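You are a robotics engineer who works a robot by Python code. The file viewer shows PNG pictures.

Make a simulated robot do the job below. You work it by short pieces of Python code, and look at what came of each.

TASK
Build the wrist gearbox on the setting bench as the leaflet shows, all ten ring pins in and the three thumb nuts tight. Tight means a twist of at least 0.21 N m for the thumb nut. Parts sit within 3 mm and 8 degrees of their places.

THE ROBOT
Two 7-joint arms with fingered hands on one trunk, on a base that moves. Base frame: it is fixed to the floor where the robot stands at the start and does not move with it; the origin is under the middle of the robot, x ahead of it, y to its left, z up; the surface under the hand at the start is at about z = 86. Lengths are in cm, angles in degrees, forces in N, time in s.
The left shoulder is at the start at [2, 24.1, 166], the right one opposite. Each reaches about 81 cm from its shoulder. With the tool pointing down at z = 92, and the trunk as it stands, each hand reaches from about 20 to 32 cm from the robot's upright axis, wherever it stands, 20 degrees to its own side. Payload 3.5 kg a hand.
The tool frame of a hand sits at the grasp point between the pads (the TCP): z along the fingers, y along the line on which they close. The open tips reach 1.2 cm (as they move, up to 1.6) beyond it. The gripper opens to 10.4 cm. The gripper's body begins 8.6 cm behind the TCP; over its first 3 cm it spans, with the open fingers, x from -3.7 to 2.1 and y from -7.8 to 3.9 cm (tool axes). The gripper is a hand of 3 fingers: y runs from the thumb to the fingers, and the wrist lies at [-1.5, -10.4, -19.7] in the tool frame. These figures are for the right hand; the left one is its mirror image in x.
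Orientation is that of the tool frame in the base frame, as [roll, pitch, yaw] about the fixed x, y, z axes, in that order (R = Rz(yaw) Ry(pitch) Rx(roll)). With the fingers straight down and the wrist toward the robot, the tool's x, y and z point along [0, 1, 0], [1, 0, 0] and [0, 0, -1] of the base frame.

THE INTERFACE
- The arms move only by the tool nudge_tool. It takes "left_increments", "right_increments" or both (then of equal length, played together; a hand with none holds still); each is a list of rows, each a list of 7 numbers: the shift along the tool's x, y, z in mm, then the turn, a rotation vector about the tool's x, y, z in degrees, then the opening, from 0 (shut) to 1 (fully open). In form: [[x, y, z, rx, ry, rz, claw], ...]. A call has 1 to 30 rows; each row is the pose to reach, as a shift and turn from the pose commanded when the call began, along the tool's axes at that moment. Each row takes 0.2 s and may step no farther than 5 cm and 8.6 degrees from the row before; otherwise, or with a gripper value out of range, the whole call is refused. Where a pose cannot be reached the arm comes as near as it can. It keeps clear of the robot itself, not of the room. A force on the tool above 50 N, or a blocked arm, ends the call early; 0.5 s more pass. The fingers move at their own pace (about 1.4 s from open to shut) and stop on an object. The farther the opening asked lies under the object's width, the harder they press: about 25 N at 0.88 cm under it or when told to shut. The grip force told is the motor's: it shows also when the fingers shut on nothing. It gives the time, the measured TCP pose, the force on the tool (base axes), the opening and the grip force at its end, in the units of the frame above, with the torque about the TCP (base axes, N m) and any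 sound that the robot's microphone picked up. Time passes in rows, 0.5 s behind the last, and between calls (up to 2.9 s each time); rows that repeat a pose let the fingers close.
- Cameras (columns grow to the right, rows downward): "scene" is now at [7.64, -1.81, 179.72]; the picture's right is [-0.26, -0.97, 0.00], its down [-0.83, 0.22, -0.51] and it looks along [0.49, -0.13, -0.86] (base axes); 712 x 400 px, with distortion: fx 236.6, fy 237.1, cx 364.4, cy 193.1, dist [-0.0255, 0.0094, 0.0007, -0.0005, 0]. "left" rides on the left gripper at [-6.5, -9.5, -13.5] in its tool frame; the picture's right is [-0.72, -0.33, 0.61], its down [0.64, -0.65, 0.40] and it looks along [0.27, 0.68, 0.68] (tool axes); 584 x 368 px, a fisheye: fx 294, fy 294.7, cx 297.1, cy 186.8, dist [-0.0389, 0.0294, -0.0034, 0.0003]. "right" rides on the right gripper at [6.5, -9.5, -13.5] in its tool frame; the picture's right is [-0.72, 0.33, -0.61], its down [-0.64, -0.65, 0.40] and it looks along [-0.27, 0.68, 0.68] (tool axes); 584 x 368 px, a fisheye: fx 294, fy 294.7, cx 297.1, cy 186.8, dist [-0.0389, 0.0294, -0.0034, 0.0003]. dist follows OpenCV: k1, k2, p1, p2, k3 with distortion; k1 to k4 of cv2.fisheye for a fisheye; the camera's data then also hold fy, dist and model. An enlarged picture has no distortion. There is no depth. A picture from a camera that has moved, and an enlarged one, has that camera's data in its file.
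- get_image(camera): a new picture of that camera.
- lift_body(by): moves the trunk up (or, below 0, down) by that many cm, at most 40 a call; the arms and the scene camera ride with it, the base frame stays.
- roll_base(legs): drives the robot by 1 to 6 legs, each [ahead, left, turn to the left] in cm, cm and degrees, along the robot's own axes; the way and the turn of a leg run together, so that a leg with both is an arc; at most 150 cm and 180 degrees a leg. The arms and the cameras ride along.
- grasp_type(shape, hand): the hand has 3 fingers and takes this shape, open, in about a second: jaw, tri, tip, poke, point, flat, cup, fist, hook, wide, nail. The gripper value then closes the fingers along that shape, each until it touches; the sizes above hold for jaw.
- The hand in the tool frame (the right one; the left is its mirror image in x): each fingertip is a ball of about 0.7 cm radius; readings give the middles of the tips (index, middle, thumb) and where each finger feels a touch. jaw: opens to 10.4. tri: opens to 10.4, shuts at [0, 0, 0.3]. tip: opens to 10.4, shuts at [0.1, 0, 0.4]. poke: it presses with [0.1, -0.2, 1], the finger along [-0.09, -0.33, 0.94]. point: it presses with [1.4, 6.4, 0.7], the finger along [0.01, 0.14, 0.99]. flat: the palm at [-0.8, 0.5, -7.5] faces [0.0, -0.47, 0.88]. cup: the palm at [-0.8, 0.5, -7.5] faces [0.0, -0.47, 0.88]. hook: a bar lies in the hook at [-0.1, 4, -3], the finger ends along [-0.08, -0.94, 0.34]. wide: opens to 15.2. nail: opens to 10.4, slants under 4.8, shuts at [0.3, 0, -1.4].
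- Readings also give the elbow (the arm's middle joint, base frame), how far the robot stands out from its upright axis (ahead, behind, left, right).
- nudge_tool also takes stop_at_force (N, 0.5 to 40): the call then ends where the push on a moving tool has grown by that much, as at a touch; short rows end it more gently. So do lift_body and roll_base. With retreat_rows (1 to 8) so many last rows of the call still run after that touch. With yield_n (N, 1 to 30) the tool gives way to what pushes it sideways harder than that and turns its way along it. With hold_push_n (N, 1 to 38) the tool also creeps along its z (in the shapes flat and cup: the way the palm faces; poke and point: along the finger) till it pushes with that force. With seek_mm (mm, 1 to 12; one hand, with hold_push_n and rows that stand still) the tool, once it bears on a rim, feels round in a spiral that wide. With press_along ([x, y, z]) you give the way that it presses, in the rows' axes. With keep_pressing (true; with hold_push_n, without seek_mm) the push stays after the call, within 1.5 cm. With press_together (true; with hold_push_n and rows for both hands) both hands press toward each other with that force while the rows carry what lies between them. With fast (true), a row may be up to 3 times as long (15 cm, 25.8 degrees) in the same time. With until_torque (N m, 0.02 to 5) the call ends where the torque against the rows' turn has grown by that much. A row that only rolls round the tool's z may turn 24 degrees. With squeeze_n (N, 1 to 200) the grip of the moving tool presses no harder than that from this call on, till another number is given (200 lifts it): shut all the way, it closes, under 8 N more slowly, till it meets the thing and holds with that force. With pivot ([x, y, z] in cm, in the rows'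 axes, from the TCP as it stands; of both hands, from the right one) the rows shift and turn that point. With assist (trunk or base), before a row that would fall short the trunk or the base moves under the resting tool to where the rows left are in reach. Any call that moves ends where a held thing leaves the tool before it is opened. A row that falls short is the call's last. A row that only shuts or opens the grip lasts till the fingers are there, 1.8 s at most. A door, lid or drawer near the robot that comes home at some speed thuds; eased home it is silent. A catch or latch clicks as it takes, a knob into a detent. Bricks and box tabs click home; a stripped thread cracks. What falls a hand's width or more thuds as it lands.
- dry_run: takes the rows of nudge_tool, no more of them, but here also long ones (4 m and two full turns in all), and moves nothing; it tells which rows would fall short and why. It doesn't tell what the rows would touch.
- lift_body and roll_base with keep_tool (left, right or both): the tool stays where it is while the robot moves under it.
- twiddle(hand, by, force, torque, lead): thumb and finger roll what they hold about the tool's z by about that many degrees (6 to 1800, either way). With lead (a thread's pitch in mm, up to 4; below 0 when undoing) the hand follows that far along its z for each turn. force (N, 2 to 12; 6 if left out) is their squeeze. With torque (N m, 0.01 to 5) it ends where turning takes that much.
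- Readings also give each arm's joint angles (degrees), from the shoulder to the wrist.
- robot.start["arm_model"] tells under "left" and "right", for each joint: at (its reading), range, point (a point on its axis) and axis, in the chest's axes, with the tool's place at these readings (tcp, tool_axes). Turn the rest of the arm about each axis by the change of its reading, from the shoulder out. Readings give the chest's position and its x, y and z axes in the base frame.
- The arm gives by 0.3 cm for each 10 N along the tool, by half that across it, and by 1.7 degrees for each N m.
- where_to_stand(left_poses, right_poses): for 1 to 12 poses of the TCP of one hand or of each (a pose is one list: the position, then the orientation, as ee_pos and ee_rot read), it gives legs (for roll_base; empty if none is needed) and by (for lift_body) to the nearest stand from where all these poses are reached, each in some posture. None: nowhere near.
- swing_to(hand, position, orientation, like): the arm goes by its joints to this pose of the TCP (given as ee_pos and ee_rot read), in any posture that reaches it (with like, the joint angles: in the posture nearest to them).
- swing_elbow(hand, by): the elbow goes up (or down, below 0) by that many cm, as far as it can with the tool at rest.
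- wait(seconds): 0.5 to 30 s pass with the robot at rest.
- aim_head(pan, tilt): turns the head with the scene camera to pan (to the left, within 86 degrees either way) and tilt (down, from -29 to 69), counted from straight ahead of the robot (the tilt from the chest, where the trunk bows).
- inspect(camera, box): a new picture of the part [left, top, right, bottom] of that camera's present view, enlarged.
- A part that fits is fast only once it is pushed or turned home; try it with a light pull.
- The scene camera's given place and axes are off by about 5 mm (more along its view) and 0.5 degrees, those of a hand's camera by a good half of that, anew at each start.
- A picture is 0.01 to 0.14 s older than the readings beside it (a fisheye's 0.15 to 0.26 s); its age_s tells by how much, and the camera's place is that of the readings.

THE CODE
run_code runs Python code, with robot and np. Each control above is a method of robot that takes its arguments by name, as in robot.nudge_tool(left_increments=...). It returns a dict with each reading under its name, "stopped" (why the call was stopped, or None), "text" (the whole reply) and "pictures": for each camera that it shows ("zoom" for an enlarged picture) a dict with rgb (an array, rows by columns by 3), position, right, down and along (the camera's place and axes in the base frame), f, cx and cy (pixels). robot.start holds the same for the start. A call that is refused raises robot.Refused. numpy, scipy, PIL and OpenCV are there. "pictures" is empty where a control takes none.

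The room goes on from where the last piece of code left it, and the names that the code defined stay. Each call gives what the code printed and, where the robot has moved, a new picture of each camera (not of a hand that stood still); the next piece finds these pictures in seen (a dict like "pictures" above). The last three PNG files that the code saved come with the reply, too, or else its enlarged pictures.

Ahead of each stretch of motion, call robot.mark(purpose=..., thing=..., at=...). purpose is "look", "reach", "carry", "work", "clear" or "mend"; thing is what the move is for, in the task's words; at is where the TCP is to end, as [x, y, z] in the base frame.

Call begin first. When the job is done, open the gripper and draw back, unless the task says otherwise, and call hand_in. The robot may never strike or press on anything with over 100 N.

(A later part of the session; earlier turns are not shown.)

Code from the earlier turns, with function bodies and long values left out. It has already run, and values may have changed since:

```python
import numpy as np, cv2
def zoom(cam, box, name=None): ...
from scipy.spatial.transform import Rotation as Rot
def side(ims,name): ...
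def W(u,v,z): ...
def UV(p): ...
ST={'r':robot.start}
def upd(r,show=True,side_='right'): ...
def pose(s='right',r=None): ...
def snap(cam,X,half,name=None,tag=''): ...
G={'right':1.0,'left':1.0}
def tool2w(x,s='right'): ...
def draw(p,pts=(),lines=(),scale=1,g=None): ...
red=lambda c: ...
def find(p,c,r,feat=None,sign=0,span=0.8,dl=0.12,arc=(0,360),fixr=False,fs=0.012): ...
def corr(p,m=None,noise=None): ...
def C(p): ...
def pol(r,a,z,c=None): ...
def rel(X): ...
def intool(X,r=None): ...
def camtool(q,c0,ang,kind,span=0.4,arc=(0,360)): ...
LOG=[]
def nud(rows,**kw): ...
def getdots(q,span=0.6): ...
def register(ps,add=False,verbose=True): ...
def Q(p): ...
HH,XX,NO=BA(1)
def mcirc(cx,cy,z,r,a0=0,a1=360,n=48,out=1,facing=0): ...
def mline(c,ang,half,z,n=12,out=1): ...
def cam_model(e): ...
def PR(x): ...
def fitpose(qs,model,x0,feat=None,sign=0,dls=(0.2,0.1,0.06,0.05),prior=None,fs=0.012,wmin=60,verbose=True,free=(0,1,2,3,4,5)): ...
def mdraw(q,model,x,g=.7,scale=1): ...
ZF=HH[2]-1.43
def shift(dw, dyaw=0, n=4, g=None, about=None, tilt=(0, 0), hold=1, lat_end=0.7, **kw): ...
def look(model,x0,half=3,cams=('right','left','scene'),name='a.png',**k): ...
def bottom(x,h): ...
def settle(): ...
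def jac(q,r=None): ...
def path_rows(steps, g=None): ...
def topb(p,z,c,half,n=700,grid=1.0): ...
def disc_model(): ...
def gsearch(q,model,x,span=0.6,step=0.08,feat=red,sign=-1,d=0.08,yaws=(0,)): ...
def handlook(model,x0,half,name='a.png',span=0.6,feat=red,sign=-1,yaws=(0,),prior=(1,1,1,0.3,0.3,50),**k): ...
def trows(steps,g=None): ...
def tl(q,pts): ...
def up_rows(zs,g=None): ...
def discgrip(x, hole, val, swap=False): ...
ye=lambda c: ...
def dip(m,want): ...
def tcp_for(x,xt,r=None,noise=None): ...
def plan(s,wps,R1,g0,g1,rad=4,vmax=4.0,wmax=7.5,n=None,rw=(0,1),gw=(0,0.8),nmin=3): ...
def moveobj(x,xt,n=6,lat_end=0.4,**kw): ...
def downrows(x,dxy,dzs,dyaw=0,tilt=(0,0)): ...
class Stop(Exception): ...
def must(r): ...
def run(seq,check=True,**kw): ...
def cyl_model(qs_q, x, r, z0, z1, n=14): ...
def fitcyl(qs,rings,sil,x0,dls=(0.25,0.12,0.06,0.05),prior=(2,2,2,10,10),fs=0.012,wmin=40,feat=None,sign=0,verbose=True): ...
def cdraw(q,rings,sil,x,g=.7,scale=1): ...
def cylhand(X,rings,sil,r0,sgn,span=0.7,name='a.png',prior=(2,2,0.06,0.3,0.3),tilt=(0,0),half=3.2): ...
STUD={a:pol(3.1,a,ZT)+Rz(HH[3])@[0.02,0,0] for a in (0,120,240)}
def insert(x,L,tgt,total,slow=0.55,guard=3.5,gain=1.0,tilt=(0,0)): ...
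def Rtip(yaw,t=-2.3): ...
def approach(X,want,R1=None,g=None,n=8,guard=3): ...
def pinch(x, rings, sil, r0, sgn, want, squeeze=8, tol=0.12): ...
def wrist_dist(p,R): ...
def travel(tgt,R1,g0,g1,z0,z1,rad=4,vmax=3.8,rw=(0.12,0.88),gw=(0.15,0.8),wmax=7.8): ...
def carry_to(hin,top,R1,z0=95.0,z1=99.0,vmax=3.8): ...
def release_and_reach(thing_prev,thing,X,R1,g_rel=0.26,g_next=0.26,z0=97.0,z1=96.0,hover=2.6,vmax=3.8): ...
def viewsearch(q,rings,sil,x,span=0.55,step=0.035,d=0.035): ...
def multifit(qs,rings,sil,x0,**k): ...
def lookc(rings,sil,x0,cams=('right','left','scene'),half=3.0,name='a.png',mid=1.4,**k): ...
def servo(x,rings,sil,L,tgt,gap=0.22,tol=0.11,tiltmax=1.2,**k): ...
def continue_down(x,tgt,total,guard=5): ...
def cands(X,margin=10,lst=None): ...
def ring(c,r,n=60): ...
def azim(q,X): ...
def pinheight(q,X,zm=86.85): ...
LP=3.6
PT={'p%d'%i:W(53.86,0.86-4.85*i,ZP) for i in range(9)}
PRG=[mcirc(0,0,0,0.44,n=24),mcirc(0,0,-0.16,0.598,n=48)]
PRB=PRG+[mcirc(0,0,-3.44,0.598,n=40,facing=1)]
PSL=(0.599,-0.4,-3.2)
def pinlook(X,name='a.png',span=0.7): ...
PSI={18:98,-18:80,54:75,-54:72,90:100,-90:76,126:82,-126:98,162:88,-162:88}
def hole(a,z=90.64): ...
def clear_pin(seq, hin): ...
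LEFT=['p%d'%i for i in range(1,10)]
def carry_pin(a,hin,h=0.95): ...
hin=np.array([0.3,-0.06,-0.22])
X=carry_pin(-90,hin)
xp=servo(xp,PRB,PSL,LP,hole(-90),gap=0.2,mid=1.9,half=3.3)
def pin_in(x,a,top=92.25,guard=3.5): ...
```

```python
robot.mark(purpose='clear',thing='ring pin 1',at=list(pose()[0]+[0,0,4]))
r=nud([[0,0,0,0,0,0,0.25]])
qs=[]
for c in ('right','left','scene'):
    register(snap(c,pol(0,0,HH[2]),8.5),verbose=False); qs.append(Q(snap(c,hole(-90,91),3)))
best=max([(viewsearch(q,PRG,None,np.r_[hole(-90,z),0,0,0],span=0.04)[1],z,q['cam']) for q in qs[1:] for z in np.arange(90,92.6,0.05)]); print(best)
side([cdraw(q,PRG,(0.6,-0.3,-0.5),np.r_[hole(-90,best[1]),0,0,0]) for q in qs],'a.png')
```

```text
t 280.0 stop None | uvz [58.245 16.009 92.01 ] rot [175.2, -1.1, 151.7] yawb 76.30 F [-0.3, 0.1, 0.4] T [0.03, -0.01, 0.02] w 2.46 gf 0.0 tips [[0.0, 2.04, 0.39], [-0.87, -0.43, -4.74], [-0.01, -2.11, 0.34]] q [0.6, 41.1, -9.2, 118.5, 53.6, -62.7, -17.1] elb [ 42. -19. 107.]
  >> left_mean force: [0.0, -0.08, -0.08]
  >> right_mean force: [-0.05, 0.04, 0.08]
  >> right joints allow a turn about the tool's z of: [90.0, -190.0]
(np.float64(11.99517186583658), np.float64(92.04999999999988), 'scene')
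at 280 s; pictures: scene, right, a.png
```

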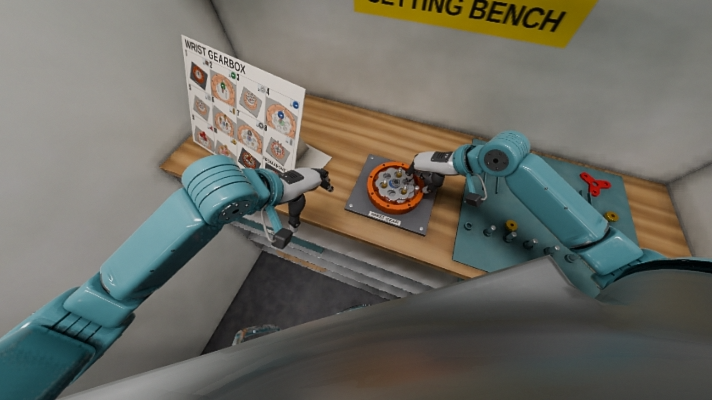

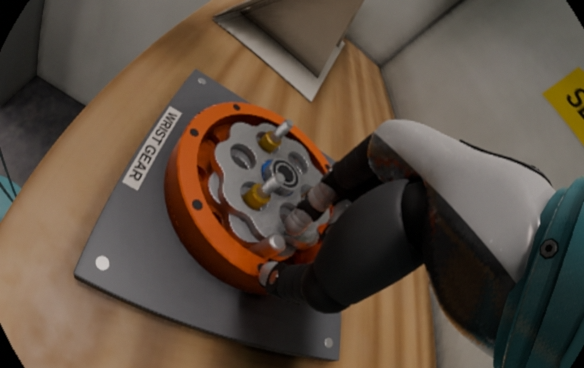

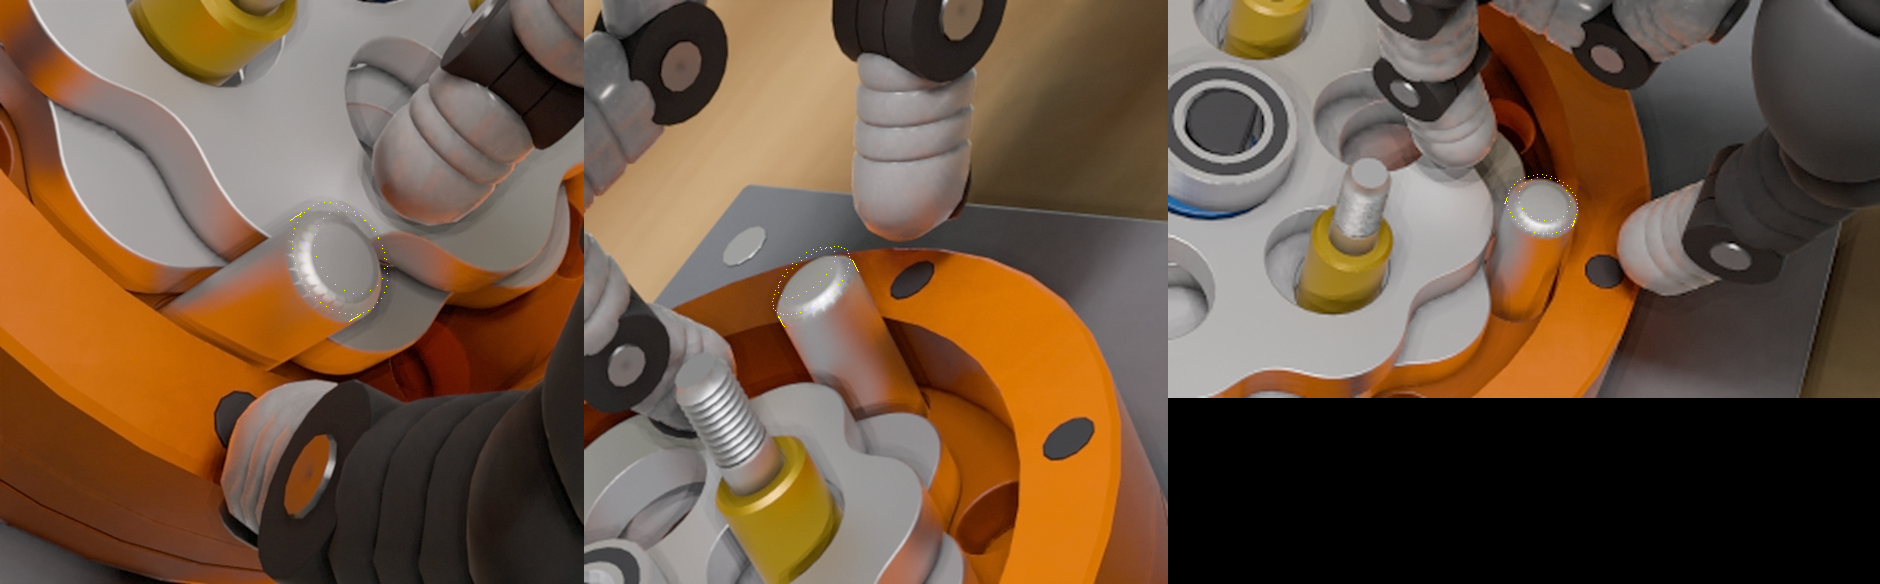

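```python
xq=fitcyl(qs,PRG,(0.6,-0.3,-1.0),np.r_[hole(-90,91.95),0,0,0],prior=(2,2,2,2,2),dls=(0.12,0.06,0.05))
ims=[]
for c,a in (('right',-54),('scene',-126),('left',-162),('scene',90)):
    q=Q(snap(c,hole(a,88.7),1.5))
    ims.append(draw(q,lines=[ring(hole(a,ZF),0.635,40),ring(hole(a,xq[2]-LP),0.635,40)],g=.5).resize((480,480) if c!='scene' else (700,391)))
side(ims[:3],'a.png')
z=zoom('scene',[238,143,268,173],'b.png')
z=snap('left',W(62,43,90),9,'c.png')
```

```text
cyl rel [ 0.054 -5.611 91.891] uv [57.638 16.064 91.891] tilt [0.189 0.406] inl [0.75, 0.74, 0.71]
at 280 s; pictures: a.png, b.png, c.png
```

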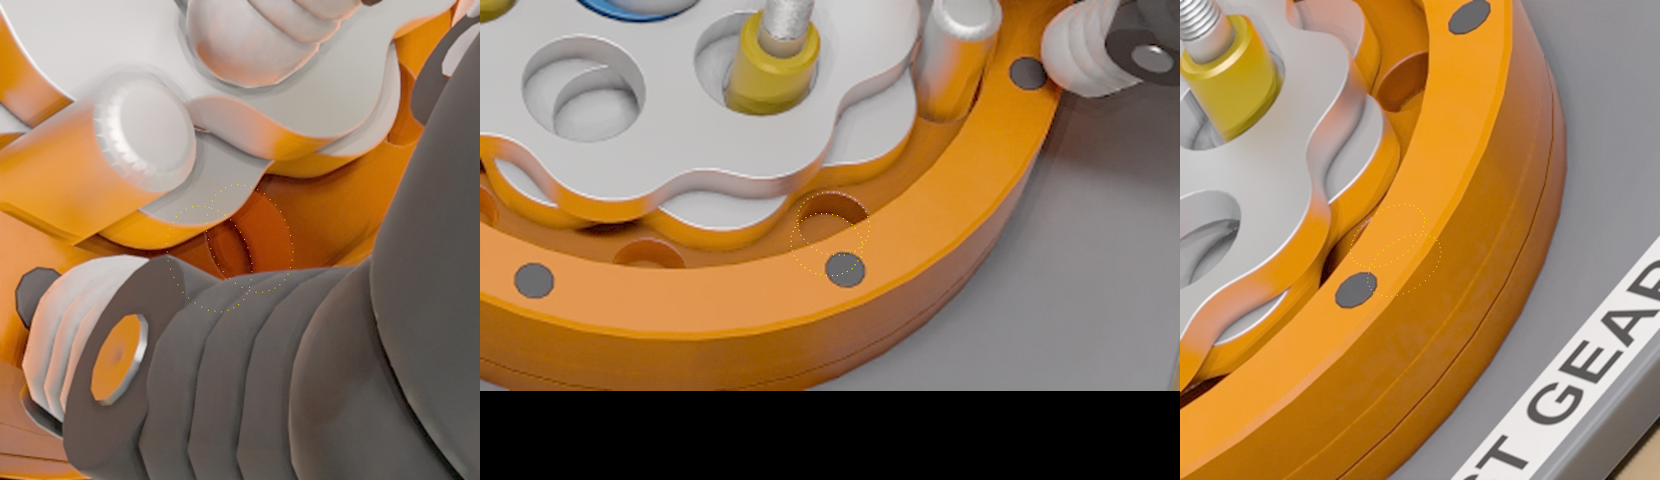

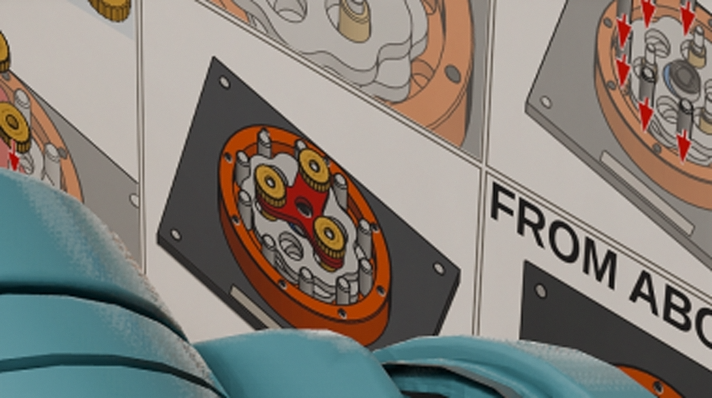

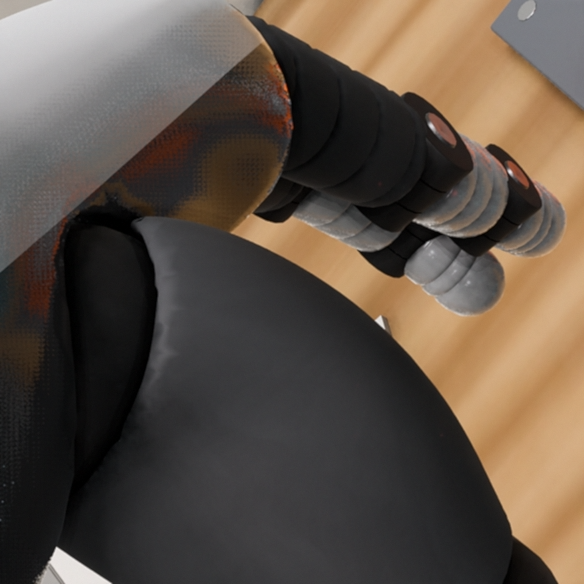

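```python
cp=None
for a,rows,kw,r in LOG[-34:]:
    pa,Ra=pose('right',a); pr,Rr=pose('right',r)
    if cp is None: cp,cR=pa.copy(),Ra.copy()
    row=np.array(rows[-1]); d=cR@row[:3]/10; cp=cp+d; cR=cR@Rot.from_rotvec(np.radians(row[3:6])).as_matrix()
    rs=bool(r['stopped'] or kw.get('hold_push_n'))
    dq=np.array(r['right_joint angles'])-a['right_joint angles']
    print(r['time'],'n',len(rows),'cmd',np.round(UV(d),2),'got',np.round(UV(pr-pa),2),'meas-cmd',np.round(UV(pr-cp),2),'rot',np.round(np.degrees(Rot.from_matrix(Rr@cR.T).as_rotvec()),1),'RESET' if rs else '', np.round(dq,1))
    if rs: cp=None
```

```text
195.4 n 3 cmd [-0.24  0.01 -0.01] got [-0.1  -0.1   0.01] meas-cmd [ 0.14 -0.11  0.02] rot [0.1 0.2 0.1]  [-0.3 -0.4  0.   0.2  0.1  0.  -0.2]
199.2 n 17 cmd [ 7.98 38.9   7.52] got [ 7.7  39.03  7.25] meas-cmd [-0.14  0.02 -0.26] rot [0.1 0.3 0. ]  [ 61.9   9.1 -68.8   1.  -55.8 -19.5  64.4]
200.6 n 3 cmd [ 0.18  0.07 -0.47] got [ 0.3  -0.05 -0.3 ] meas-cmd [-0.02 -0.11 -0.08] rot [0.2 0.3 0. ]  [-0.2  0.  -0.1 -0.9  0.   1.1 -0.4]
203.5 n 18 cmd [-0.02  0.   -4.05] got [-0.04  0.24 -0.57] meas-cmd [-0.05  0.12  3.39] rot [0.  0.4 0. ] RESET [-0.4  0.  -0.3 -0.4 -0.3  0.9 -0.1]
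206.9 n 14 cmd [ 0.1  -0.14 -3.54] got [ 0.08 -0.21 -3.43] meas-cmd [-0.01 -0.06  0.11] rot [0. 0. 0.]  [-3.5  0.4 -0.4 -4.1 -1.1  7.2 -1.7]
208.8 n 1 cmd [0. 0. 0.] got [ 0.01 -0.03 -0.03] meas-cmd [-0.06 -0.1  -0.09] rot [0. 0. 0.]  [ 0.   0.   0.  -0.1  0.   0.1  0. ]
213.4 n 21 cmd [  5.53 -51.45   0.15] got [  5.63 -51.41   0.24] meas-cmd [ 0.04 -0.06  0.  ] rot [-0.1 -0.2  0.1]  [-43.9  22.7  77.1 -38.7  72.2  -6.2 -82. ]
215.8 n 8 cmd [ 0.52  0.01 -2.98] got [ 0.66  0.04 -3.09] meas-cmd [ 0.17 -0.04 -0.12] rot [ 0.1 -0.1  0.2]  [ 3.5  0.5 -4.5 -5.6 -1.3  2.1 -3.7]
218.1 n 3 cmd [-0.37 -0.22 -0.01] got [-0.47 -0.29 -0.19] meas-cmd [ 0.08 -0.12 -0.28] rot [ 0.1 -0.1  0.2]  [-0.4 -0.4  0.4  0.   0.1 -0.1 -0.4]
222.4 n 19 cmd [-5.73 46.31  7.63] got [-5.9  46.26  8.  ] meas-cmd [-0.09 -0.16  0.09] rot [-0.1 -0.  -0.1]  [ 45.7  -1.7 -69.8  46.2 -31.8   4.5  63.7]
223.9 n 3 cmd [-0.56  0.14 -0.77] got [-0.56  0.24 -0.78] meas-cmd [-0.09 -0.07  0.09] rot [0.3 0.  0.4]  [-2.6 -0.2 -0.9  2.3 -4.1  2.7 -0.7]
225.3 n 3 cmd [ 0.02 -0.11 -0.  ] got [ 0.03 -0.33 -0.04] meas-cmd [-0.07 -0.29  0.06] rot [0.2 0.  0.4]  [-0.3  0.2  0.2  0.1  0.2  0.2 -0.2]
229.9 n 18 cmd [ 0.05  0.   -4.  ] got [-0.05  0.07 -4.02] meas-cmd [-0.16 -0.2   0.04] rot [0.2 0.  0.4]  [-3.  -1.2 -1.8 -4.8 -2.   5.7 -4.3]
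232.1 n 1 cmd [0. 0. 0.] got [0.18 0.18 0.02] meas-cmd [ 0.02 -0.02  0.07] rot [0.3 0.  0.4]  [ 0.   0.   0.  -0.1  0.   0.  -0.1]
235.5 n 15 cmd [ 24.92 -22.61  -0.5 ] got [ 25.04 -22.72  -0.68] meas-cmd [ 0.14 -0.14 -0.11] rot [ 0.2 -0.2  0.3]  [ 15.4  12.4  17.1 -56.1  23.5  -0.4 -31.2]
240.5 n 12 cmd [ 3.21 -0.25 -3.77] got [ 3.12 -0.   -3.68] meas-cmd [ 0.03  0.11 -0.01] rot [-0.2 -0.3 -0.2]  [ 16.   -5.6  -5.2 -25.9  -2.5   2.  -15.9]
242.7 n 6 cmd [ 0.21 -0.34 -1.45] got [ 0.2  -0.54 -1.38] meas-cmd [ 0.04 -0.07  0.08] rot [-0.2 -0.3 -0.2]  [ 4.2 -1.4 -0.4 -8.9 -0.2  1.4 -6.2]
244.0 n 2 cmd [ 0.02  0.21 -0.15] got [-0.07  0.25 -0.33] meas-cmd [-0.04 -0.01 -0.11] rot [-0.1 -0.4 -0.2] RESET [ 1.  -0.5 -0.1 -1.7 -0.2  0.4 -0.9]
245.7 n 2 cmd [0. 0. 0.] got [-0.   -0.02  0.  ] meas-cmd [-0.   -0.02  0.  ] rot [0. 0. 0.] RESET [ 0.1  0.   0.  -0.3  0.   0.1 -0.2]
247.1 n 4 cmd [-0.  -0.   2.5] got [0.02 0.1  2.24] meas-cmd [ 0.02  0.1  -0.26] rot [0.4 0.2 0.5]  [-4.1  2.2  0.9  9.8  0.4 -3.   6.4]
251.1 n 16 cmd [-26.09  25.61   3.6 ] got [-26.04  25.36   3.84] meas-cmd [ 0.04 -0.14 -0.04] rot [0.3 0.2 0.4]  [-21.5  -9.3 -18.2  73.8 -19.1  -4.4  49.5]
253.0 n 5 cmd [-0.11  0.16 -1.17] got [-0.21  0.09 -1.27] meas-cmd [-0.06 -0.22 -0.08] rot [0.3 0.1 0.3]  [-0.7 -0.7 -0.8 -1.5 -0.8  1.6 -1. ]
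255.9 n 11 cmd [ 0.02 -0.05 -1.12] got [-0.02 -0.01 -1.  ] meas-cmd [-0.1  -0.16  0.05] rot [0.4 0.1 0.3]  [-0.8 -0.3 -0.3 -1.3 -0.4  1.6 -1.1]
257.9 n 1 cmd [0. 0. 0.] got [-0.03 -0.02 -0.03] meas-cmd [-0.14 -0.19  0.01] rot [0.3 0.2 0.3]  [0.  0.  0.  0.  0.  0.1 0. ]
260.5 n 11 cmd [ -3.91 -20.8    3.27] got [ -3.82 -20.95   3.  ] meas-cmd [-0.05 -0.34 -0.26] rot [0.1 0.2 0.2]  [-51.2  10.8  48.9  19.   24.7   3.5 -21.4]
265.2 n 10 cmd [ 0.11  0.19 -2.64] got [ 0.13  0.21 -2.36] meas-cmd [-0.03 -0.32  0.03] rot [0.1 0.3 0.2]  [ 1.7 -1.3 -4.4 -4.  -1.3  2.6 -3.3]
266.5 n 3 cmd [ 0.16  0.06 -0.48] got [ 0.21  0.26 -0.54] meas-cmd [ 0.03 -0.12 -0.03] rot [0.1 0.3 0.2]  [ 0.6  0.  -0.9 -0.9 -0.1  0.3 -0.5]
268.3 n 1 cmd [0. 0. 0.] got [ 0.   -0.01 -0.01] meas-cmd [ 0.04 -0.11 -0.03] rot [0.1 0.3 0.2]  [ 0.   0.   0.   0.  -0.1  0.   0. ]
269.6 n 4 cmd [-0.01  0.    2.5 ] got [ 0.17 -0.06  2.41] meas-cmd [ 0.22 -0.18 -0.12] rot [0.1 0.3 0.2]  [-0.9  1.4  3.3  3.4  1.4 -2.   3.3]
272.0 n 7 cmd [ 3.55 14.84  2.52] got [ 3.25 14.92  2.67] meas-cmd [-0.08 -0.09  0.03] rot [0.3 0.2 0.4]  [ 37.   -3.5 -33.   -0.9 -26.1  -5.   37. ]
273.6 n 5 cmd [ 0.29 -0.11 -1.02] got [ 0.29 -0.2  -1.  ] meas-cmd [-0.05 -0.15  0.03] rot [0.1 0.2 0.5]  [-2.8 -0.1  1.5 -1.8  2.   4.4 -3.2]
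274.8 n 3 cmd [ 0.09  0.15 -0.01] got [0.08 0.16 0.06] meas-cmd [-0.07 -0.14  0.1 ] rot [0.2 0.3 0.5]  [ 0.4 -0.1 -0.3 -0.2 -0.1 -0.1  0. ]
278.0 n 12 cmd [ 0.02 -0.01 -2.19] got [ 0.21 -0.1  -2.18] meas-cmd [ 0.1  -0.23  0.12] rot [0.2 0.3 0.4]  [-1.2 -1.  -1.1 -3.  -0.7  3.1 -2.6]
280.0 n 1 cmd [0. 0. 0.] got [0.01 0.   0.01] meas-cmd [ 0.12 -0.25  0.13] rot [0.2 0.4 0.5]  [0. 0. 0. 0. 0. 0. 0.]
at 280 s; pictures: none, as the robot has not moved
```

```python
SEAT={-90:xq[2]}; NP=[1]
WP=np.array([0.03,-0.04,-0.38])
def clear_pin(seq,hin):
    pts=[pose()]+[(p,R) for p,R,g in seq]; worst=9
    ob=[(s,0.4) for s in STUD.values()]+[(PT[k],0.6) for k in LEFT]+[(hole(a,91.9),0.6) for a in SEAT]
    for (pa,Ra),(pb,Rb) in zip(pts[:-1],pts[1:]):
        for f in np.linspace(0,1,6):
            b=(pa+Ra@hin)*(1-f)+(pb+Rb@hin)*f-[0,0,LP]
            for S,rr in ob: worst=min(worst,max(np.linalg.norm((b-S)[:2])-0.6-rr,b[2]-S[2]))
    return worst
def check_pin(k):
    try:
        q=corr(snap('scene',PT[k]-[0,0,1.6],3.2)); f=find(q,PT[k]-[0,0,0.16],0.6,red,-1,0.4,dl=0.07)
        print('  head camera:',k,'off',np.round(UV(f['c']-PT[k])[:2],2),'inl %.2f'%f['inl'])
    except robot.Refused as e: print(e)
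def slowend(seq,extra=2):
    # spread the last row over a few, so that the arm ends without overshoot
    (pa,Ra,ga),(pb,Rb,gb)=seq[-2],seq[-1]
    return seq[:-1]+[(pa+(pb-pa)*f,Rb,gb) for f in ([0.6,0.9,1.0] if extra==2 else [0.75,1.0])]
def reach_pin(k,psi):
    NP[0]+=1; R1=Rtip(psi); check_pin(k)
    robot.mark(purpose='reach',thing='ring pin %d'%NP[0],at=list(PT[k]-R1@WP))
    seq=travel(PT[k]-R1@WP,R1,G['right'],0.27,97.0,96.0,rad=3,vmax=3.4,rw=(0.15,0.8),gw=(0.2,0.7))
    must(run(slowend(seq,1))); settle()
    LEFT.remove(k)
    return pinlook(PT[k],name='b.png')
def grip_pin(X):
    m=intool(X); d=m-WP
    if ST['f_inl']<0.55 or np.abs(d).max()>0.7: raise Stop('pin not where expected')
    if abs(d[0])>0.12 or abs(d[1])>0.25 or d[2]>0.15 or d[2]<-0.3:
        d=d*[0.85,0.7,0.85]; must(nud(trows([d*0.6,d]),stop_at_force=3)); settle()
        X=pinlook(X,name='b.png'); m=intool(X); d=m-WP
        if ST['f_inl']<0.55 or abs(d[0])>0.2 or abs(d[1])>0.35 or d[2]>0.25 or d[2]<-0.4: raise Stop('not centred')
    r=must(nud([[0,0,0,0,0,0,0.0]],squeeze_n=8))
    if not(r['right_finger_force']>2.5 and r['right_width']>0.4): raise Stop('no grip')
    return np.array([m[0]*1.4,-0.07,m[2]+0.12])
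def carry_pin(a,hin,h=0.8):
    R1=Rtip(PSI[a],-3.0); top=hole(a)+[0,0,h+LP]
    robot.mark(purpose='carry',thing='ring pin %d'%NP[0],at=list(hole(a,92.0)))
    for z1,rad in ((97.6,2.5),(98.3,3),(99,3),(99.5,2.5),(100,2)):
        seq=travel(top-R1@hin,R1,0,0,96.0,z1,rad=rad,vmax=3.4,rw=(0.2,0.85)); c=clear_pin(seq,hin)
        if c>0.9: break
    print('z1',z1,'gap %.2f'%c,len(seq))
    must(run(slowend(seq,1))); settle()
    x=lookc(PRB,PSL,np.r_[tool2w(hin),0,0,0],mid=1.9,half=3.3)
    print('   in tool',intool(x[:3]),'bottom-hole',rel(bottom(x,LP))[:3]-rel(hole(a))[:3])
    if sorted(ST['inl'])[-2]<0.45: raise Stop('poor fit')
    return x
def drop_pin(a,y):
    if y[2]>92.5 or np.linalg.norm((y[:3]-hole(a))[:2])>0.3: raise Stop('pin not in')
    robot.mark(purpose='clear',thing='ring pin %d'%NP[0],at=list(pose()[0]+[0,0,4]))
    nud([[0,0,0,0,0,0,0.2]])
    z=lookc(PRG,(0.6,-0.3,-1.0),np.r_[hole(a,91.9),0,0,0],mid=0.7,half=3.0,prior=(2,2,2,2,2),name='c.png')
    print('   seated top-hole',(rel(z[:3])-rel(hole(a,91.89)))[:3]); SEAT[a]=z[2]
    if abs(z[2]-91.89)>0.12: raise Stop('pin high')
X=reach_pin('p1',88); hin=grip_pin(X); xp=carry_pin(18,hin)
```

```text
head camera: p1 off [0.01 0.01] inl 0.93
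t 282.8 stop None | uvz [53.704 -3.847 89.93 ] rot [177.7, 0.1, 163.2] yawb 87.80 F [0.2, 0.3, 0.5] T [-0.01, 0.01, -0.03] w 2.59 gf 0.1 tips [[0.04, 2.04, 0.38], [-0.88, -0.4, -4.75], [0.03, -2.24, 0.32]] q [-40.6, 42.4, 29.9, 119.0, 84.1, -64.2, -61.6] elb [ 31. -29. 113.]
  >> right joints allow a turn about the tool's z of: [90.0, -180.0]
  pin uv [53.973 -3.85  90.407] mono z 90.55 inl 0.79 in tool [-0.275  0.006 -0.456]
t 283.8 stop None | uvz [54.003 -3.924 90.04 ] rot [177.7, 0.1, 163.2] yawb 87.80 F [-0.4, 0.0, -0.2] T [0.01, 0.02, 0.0] w 2.59 gf 0.0 tips [[0.04, 2.04, 0.38], [-0.88, -0.4, -4.75], [0.03, -2.24, 0.32]] q [-40.4, 42.7, 30.0, 118.8, 84.3, -64.4, -61.5] elb [ 31. -29. 113.]
  >> right joints allow a turn about the tool's z of: [90.0, -170.0]
  pin uv [54.034 -3.915 90.429] mono z 90.59 inl 0.83 in tool [-0.032  0.026 -0.388]
t 285.8 stop None | uvz [53.991 -3.917 90.02 ] rot [177.7, 0.1, 163.2] yawb 87.80 F [-0.1, -0.2, -0.4] T [0.0, 0.01, -0.03] w 0.6 gf 7.8 tips [[0.07, 1.19, 0.39], [-0.92, -0.33, -5.11], [-0.02, -1.01, 0.33]] q [-40.3, 42.7, 30.0, 118.8, 84.3, -64.4, -61.5] elb [ 31. -29. 113.]
  >> left_mean force: [0.02, -0.12, -0.13]
  >> right_mean force: [-0.15, -0.08, -0.01]
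  >> right_touch: [[0.15, 0.71, 0.41], -, [0.0, -0.47, 0.38]]
  >> right joints allow a turn about the tool's z of: [90.0, -170.0]
z1 99 gap 1.17 15
t 289.3 stop None | uvz [62.679 23.622 94.8  ] rot [177.0, 0.3, 173.3] yawb 97.90 F [0.9, 0.1, -0.3] T [0.02, -0.02, 0.01] w 0.61 gf 8.4 tips [[0.08, 1.11, 0.45], [-0.93, -0.34, -5.7], [0.04, -1.13, 0.36]] q [31.7, 37.9, -27.5, 96.3, 69.6, -71.4, -37.7] elb [ 51. -11. 109.]
  >> right_touch: [[0.08, 0.66, 0.36], -, [-0.03, -0.46, 0.4]]
  >> right joints allow a turn about the tool's z of: [140.0, -150.0]
cyl rel [ 5.28   1.951 95.351] uv [62.857 23.631 95.351] tilt [-2.447  1.195] inl [0.73, 0.59, 0.61]
   in tool [-0.156  0.04  -0.58 ] bottom-hole [-0.141  0.067  1.115]
at 290 s; pictures: scene, right, b.png, a.png
```

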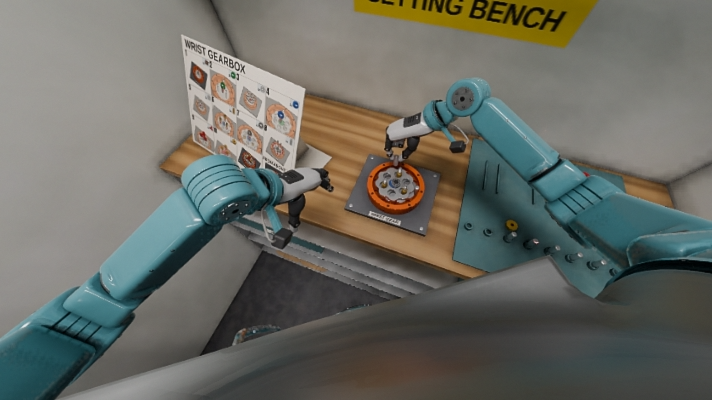

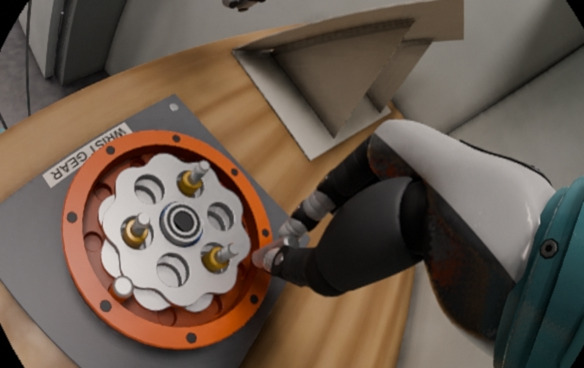

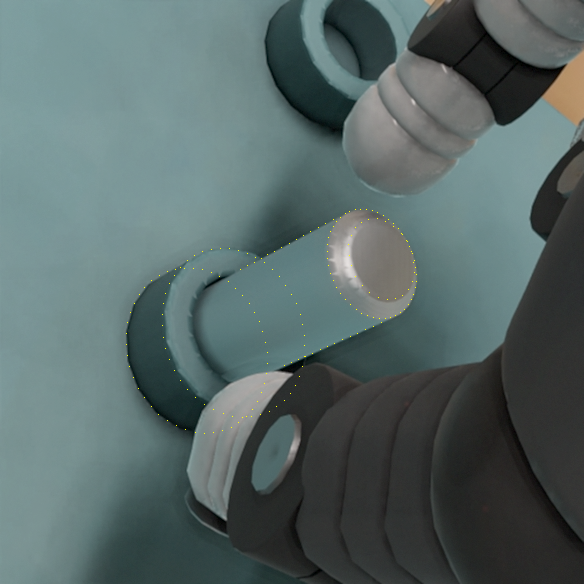

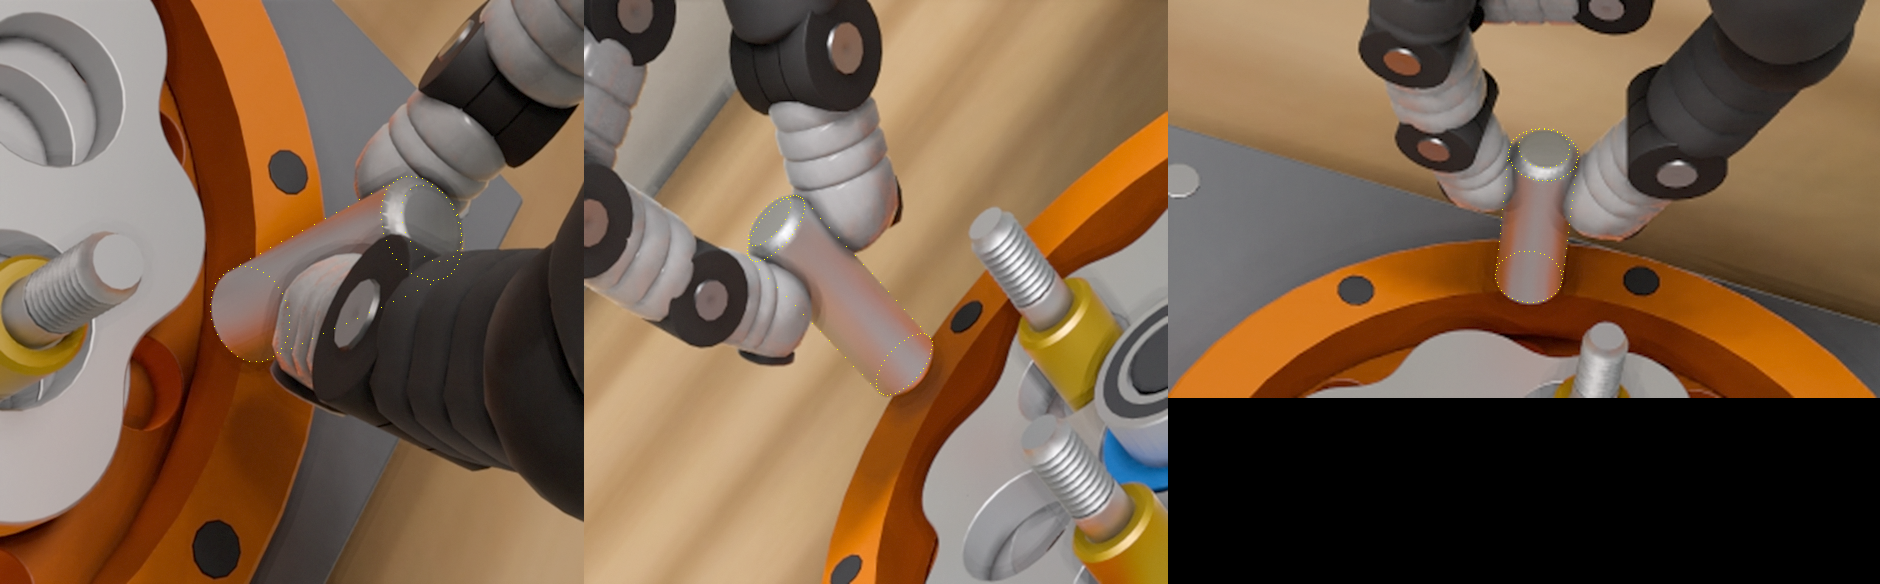

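```python
def place_pin(x,a):
    x=servo(x,PRB,PSL,LP,hole(a),gap=0.2,tol=0.12,mid=1.9,half=3.3)
    top=float(np.clip(91.9-intool(x[:3])[2],92.1,92.42))
    r,y=pin_in(x,a,top=top)
    if r['stopped'] and y[2]>92.5: raise Stop(r['stopped'])
    drop_pin(a,y)
place_pin(xp,18)
```

```text
t 290.9 stop None | uvz [62.887 23.501 93.9  ] rot [174.8, 1.6, 173.2] yawb 97.80 F [0.8, -0.1, 0.3] T [0.01, 0.02, 0.03] w 0.62 gf 8.0 tips [[0.08, 1.11, 0.45], [-0.93, -0.34, -5.7], [0.04, -1.13, 0.36]] q [29.1, 38.3, -26.4, 96.3, 70.3, -68.0, -40.6] elb [ 50. -11. 109.]
  >> right_touch: [[0.16, 0.76, 0.43], -, [-0.03, -0.52, 0.37]]
  >> right joints allow a turn about the tool's z of: [150.0, -150.0]
cyl rel [ 5.358  1.81  94.517] uv [62.936 23.489 94.517] tilt [-0.504 -0.044] inl [0.65, 0.55, 0.65]
   bottom-target [0.015 0.048 0.278]
t 294.2 stop None | uvz [62.851 23.398 91.83 ] rot [174.8, 1.6, 173.2] yawb 97.80 F [0.7, 0.0, -0.2] T [0.0, -0.03, 0.01] w 0.69 gf 8.2 tips [[0.08, 1.11, 0.45], [-0.93, -0.34, -5.7], [-0.06, -1.1, 0.25]] q [27.5, 37.5, -26.9, 93.9, 69.9, -65.7, -43.3] elb [ 50. -11. 108.]
  >> right_touch: [[-0.02, 0.65, 0.39], -, [-0.05, -0.43, 0.36]]
  >> right joints allow a turn about the tool's z of: [150.0, -150.0]
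cyl rel [ 5.299  1.674 92.345] uv [62.876 23.353 92.345] tilt [ 0.797 -0.888] inl [0.65, 0.48, 0.48]
   top-hole [-0.047 -0.056  1.705] in tool [-0.034 -0.011 -0.517]
t 296.2 stop None | uvz [62.851 23.398 91.84 ] rot [174.8, 1.6, 173.2] yawb 97.80 F [0.1, -0.3, -0.3] T [0.0, 0.0, 0.03] w 1.92 gf 0.1 tips [[0.02, 1.85, 0.49], [-0.79, -0.47, -4.88], [-0.01, -1.75, 0.35]] q [27.6, 37.5, -26.9, 93.9, 69.9, -65.7, -43.3] elb [ 50. -11. 108.]
  >> left_mean force: [0.03, 0.05, -0.16]
  >> right_mean force: [0.21, -0.01, -0.2]
  >> right joints allow a turn about the tool's z of: [150.0, -150.0]
cyl rel [ 5.349  1.757 91.919] uv [62.926 23.436 91.919] tilt [-0.089  0.16 ] inl [0.88, 0.69, 0.74]
   seated top-hole [0.003 0.026 0.029]
at 296 s; pictures: scene, right, a.png, c.png
```

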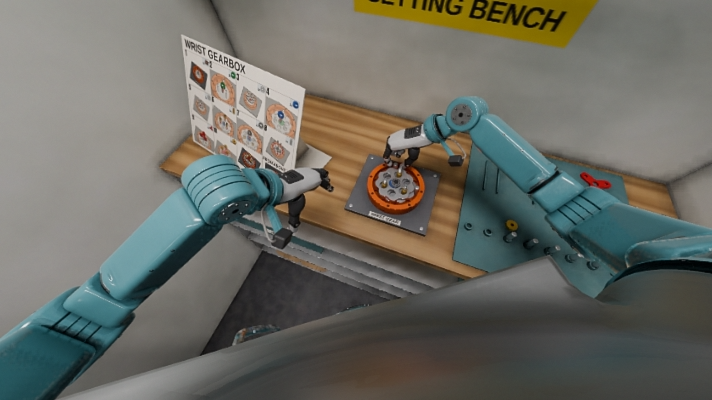

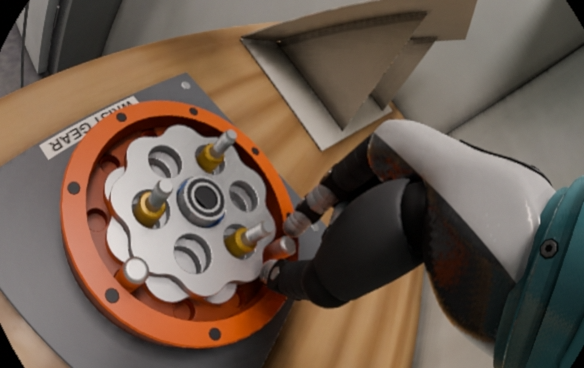

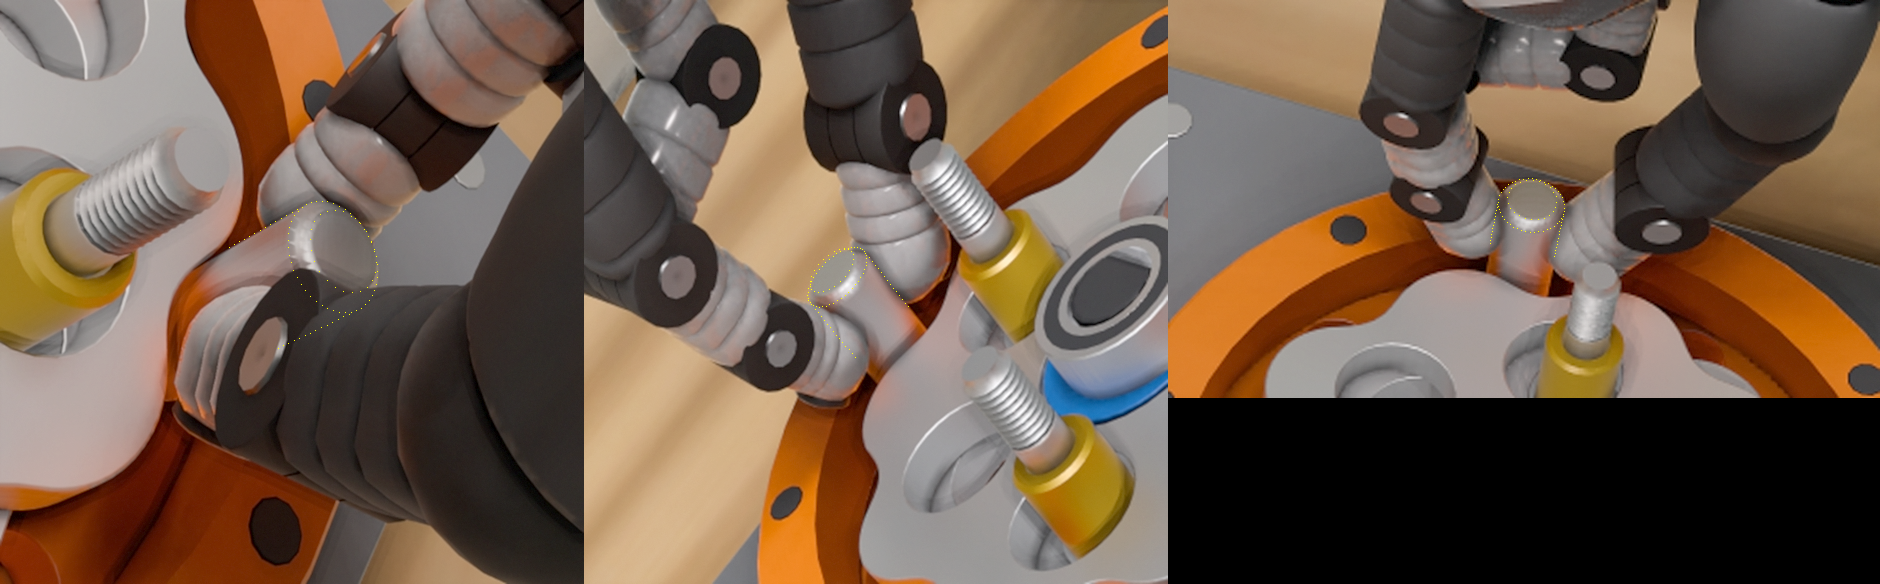

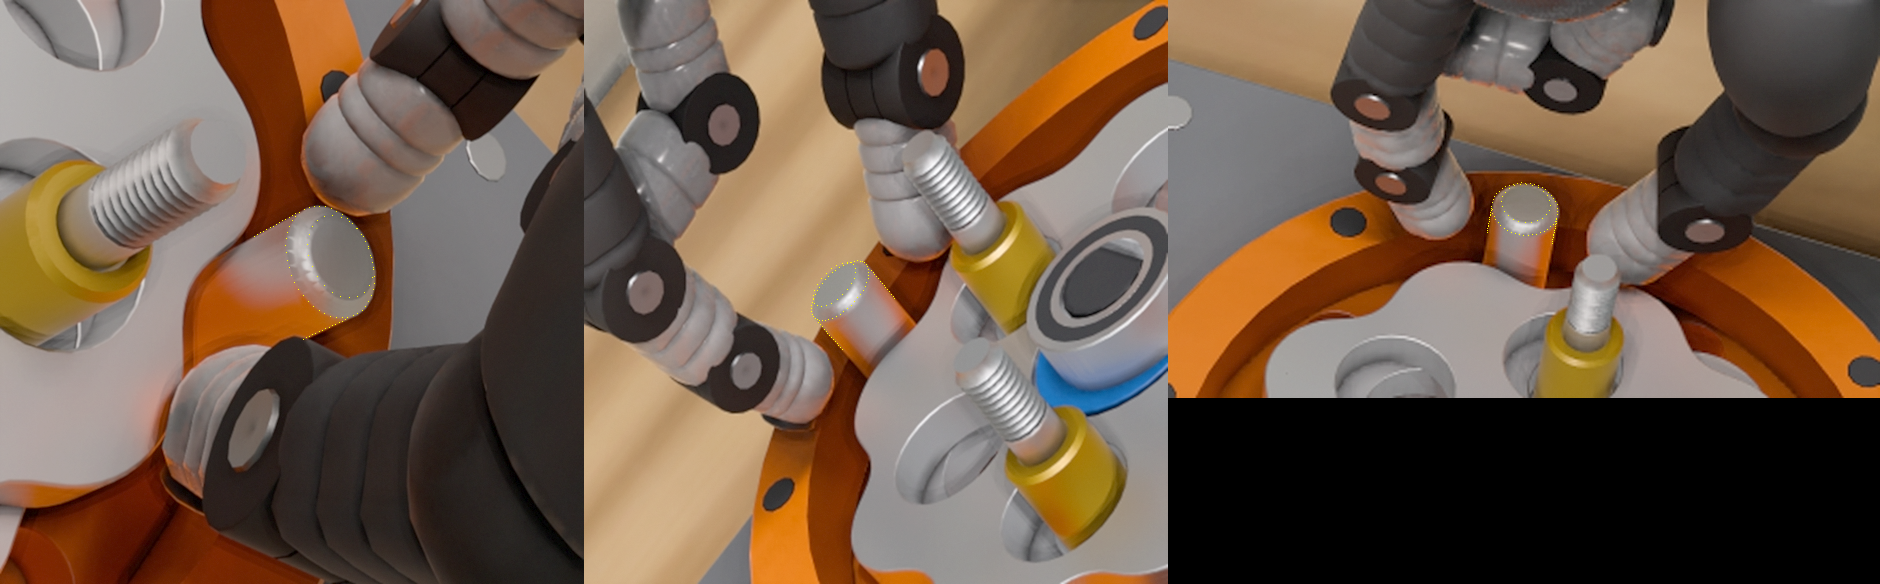

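```python
WP=np.array([0.03,-0.04,-0.24])
def clear_fing(seq,skip=()):
    pts=[(*pose(),G['right'])]+list(seq); worst=9
    ob=[(s,0.4) for s in STUD.values()]+[(PT[k],0.6) for k in LEFT if k not in skip]+[(hole(a,91.9),0.6) for a in SEAT if a not in skip]
    for (pa,Ra,ga),(pb,Rb,gb) in zip(pts[:-1],pts[1:]):
        for f in np.linspace(0,1,5):
            h=max(0.6,5.2*(ga*(1-f)+gb*f))+0.7
            for l,rb in (([0,h,0.4],0.8),([0,-h,0.35],0.8),([0.1,h+0.8,-1.2],0.9),([0,-h-0.9,-1.2],0.95),([-1,0.3,-3.5],0.8),([-1,3,-3.5],0.8)):
                b=(pa+Ra@l)*(1-f)+(pb+Rb@l)*f
                for S,rr in ob: worst=min(worst,np.hypot(max(0,np.linalg.norm((b-S)[:2])-rr),max(0,b[2]-S[2]))-rb)
    return worst
def reach_pin(k,psi):
    NP[0]+=1; R1=Rtip(psi); check_pin(k); last=list(SEAT)[-1]
    robot.mark(purpose='reach',thing='ring pin %d'%NP[0],at=list(PT[k]-R1@WP)); c0=clear_fing([(*pose(),G['right'])],skip=(k,last))
    for z0,rad in ((96.5,3),(97.3,3),(98,3),(98.5,2.5)):
        seq=travel(PT[k]-R1@WP,R1,G['right'],0.27,z0,96.0,rad=rad,vmax=3.4,rw=(0.15,0.8),gw=(0.2,0.7)); c=clear_fing(seq,skip=(k,last))
        if c>min(0.8,c0-0.05): break
    print('z0',z0,'gap %.2f (start %.2f)'%(c,c0),len(seq))
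    must(run(slowend(seq,1))); settle()
    LEFT.remove(k)
    return pinlook(PT[k],name='b.png')
def carry_pin(a,hin,h=0.7):
    R1=Rtip(PSI[a],-4.9); top=hole(a)+[0,0,h+LP]; hin=hin+[0,0,-0.25]
    robot.mark(purpose='carry',thing='ring pin %d'%NP[0],at=list(hole(a,92.0)))
    for z1,rad in ((97.6,2.5),(98.3,3),(99,3),(99.5,2.5),(100,2)):
        seq=travel(top-R1@hin,R1,0,0,96.0,z1,rad=rad,vmax=3.4,rw=(0.2,0.85)); c=clear_pin(seq,hin)
        if c>0.9: break
    print('z1',z1,'gap %.2f'%c,len(seq))
    must(run(slowend(seq,1))); settle()
    x=lookc(PRB,PSL,np.r_[tool2w(hin),0,0,0],mid=1.9,half=3.3)
    print('   in tool',intool(x[:3]),'bottom-hole',rel(bottom(x,LP))[:3]-rel(hole(a))[:3])
    if sorted(ST['inl'])[-2]<0.45: raise Stop('poor fit')
    return x
_upd0=upd
def upd(r,show=True,side_='right'):
    ST['r']=r
    if show:
        s=side_; print('t',r.get('time'),r['stopped'] or '','uvz',np.round(UV(np.array(r[s+'_ee_pos'])),2),r[s+'_ee_rot'],'F',r[s+'_ft_force'],'w',r[s+'_width'],'gf',r[s+'_finger_force'],'touch',r.get(s+'_touch'))
        for l in r['text'].split('\n'):
            k=l.split(':')[0]
            if k not in robot.start and not k.startswith('at ') and l.strip() and 'mean force' not in k and '_touch' not in k and 'joints allow' not in k: print('  >>',l)
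    return r
PSI[-18]=77
X=reach_pin('p2',88); hin=grip_pin(X); xp=carry_pin(-18,hin); place_pin(xp,-18)
```

```text
head camera: p2 off [0.01 0.02] inl 0.99
z0 98.5 gap 0.56 (start 1.20) 18
t 300.2  uvz [54.01 -9.02 90.16] [177.6, -0.1, 163.6] F [0.6, -0.3, -0.5] w 2.5 gf 0.0 touch None
  pin uv [53.948 -8.666 90.432] mono z 90.60 inl 0.81 in tool [ 0.061  0.363 -0.247]
t 301.4  uvz [54.03 -8.61 90.24] [177.6, 0.0, 163.6] F [-0.6, 0.3, -0.9] w 2.5 gf 0.1 touch None
  pin uv [53.981 -8.597 90.476] mono z 90.69 inl 0.84 in tool [ 0.048  0.031 -0.245]
t 303.4  uvz [54.03 -8.63 90.21] [177.6, -0.1, 163.6] F [0.0, -0.2, -0.4] w 0.7 gf 8.2 touch [[0.18, 0.5, 0.42], None, [0.05, -0.65, 0.42]]
z1 97.6 gap 1.82 15
t 307.0  uvz [62.98 20.23 94.52] [175.2, 0.0, 152.5] F [-0.2, 0.3, 0.3] w 0.65 gf 8.6 touch [[0.21, 0.54, 0.43], None, [0.14, -0.69, 0.34]]
cyl rel [ 5.177 -1.767 94.894] uv [62.757 19.912 94.894] tilt [ 3.126 -0.414] inl [0.66, 0.63, 0.66]
   in tool [ 0.147 -0.314 -0.402] bottom-hole [-0.143  0.16   0.66 ]
t 308.5  uvz [63.11 20.16 93.99] [178.3, 0.3, 152.5] F [-0.1, -0.3, -1.5] w 0.65 gf 8.1 touch [[0.26, 0.5, 0.4], None, [0.16, -0.66, 0.32]]
cyl rel [ 5.329 -1.761 94.435] uv [62.909 19.919 94.435] tilt [-0.111 -0.225] inl [0.63, 0.53, 0.69]
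   bottom-target [-0.003 -0.037  0.195]
t 311.9  uvz [63.17 20.1  91.85] [178.3, 0.3, 152.5] F [0.4, 1.0, -0.4] w 0.76 gf 7.0 touch [[0.22, 0.52, 0.45], None, [0.34, -0.68, 0.25]]
cyl rel [ 5.41  -1.602 92.412] uv [62.99  20.078 92.412] tilt [-3.43   2.248] inl [0.72, 0.52, 0.67]
   top-hole [0.064 0.129 1.772] in tool [ 0.161 -0.022 -0.553]
t 314.1  uvz [63.17 20.08 91.87] [178.3, 0.3, 152.5] F [-0.2, -0.3, 0.4] w 1.88 gf 0.1 touch None
cyl rel [ 5.369 -1.748 91.899] uv [62.949 19.931 91.899] tilt [-0.125  0.873] inl [0.79, 0.58, 0.78]
   seated top-hole [ 0.023 -0.018  0.009]
at 314 s; pictures: scene, right, b.png, a.png, c.png
```

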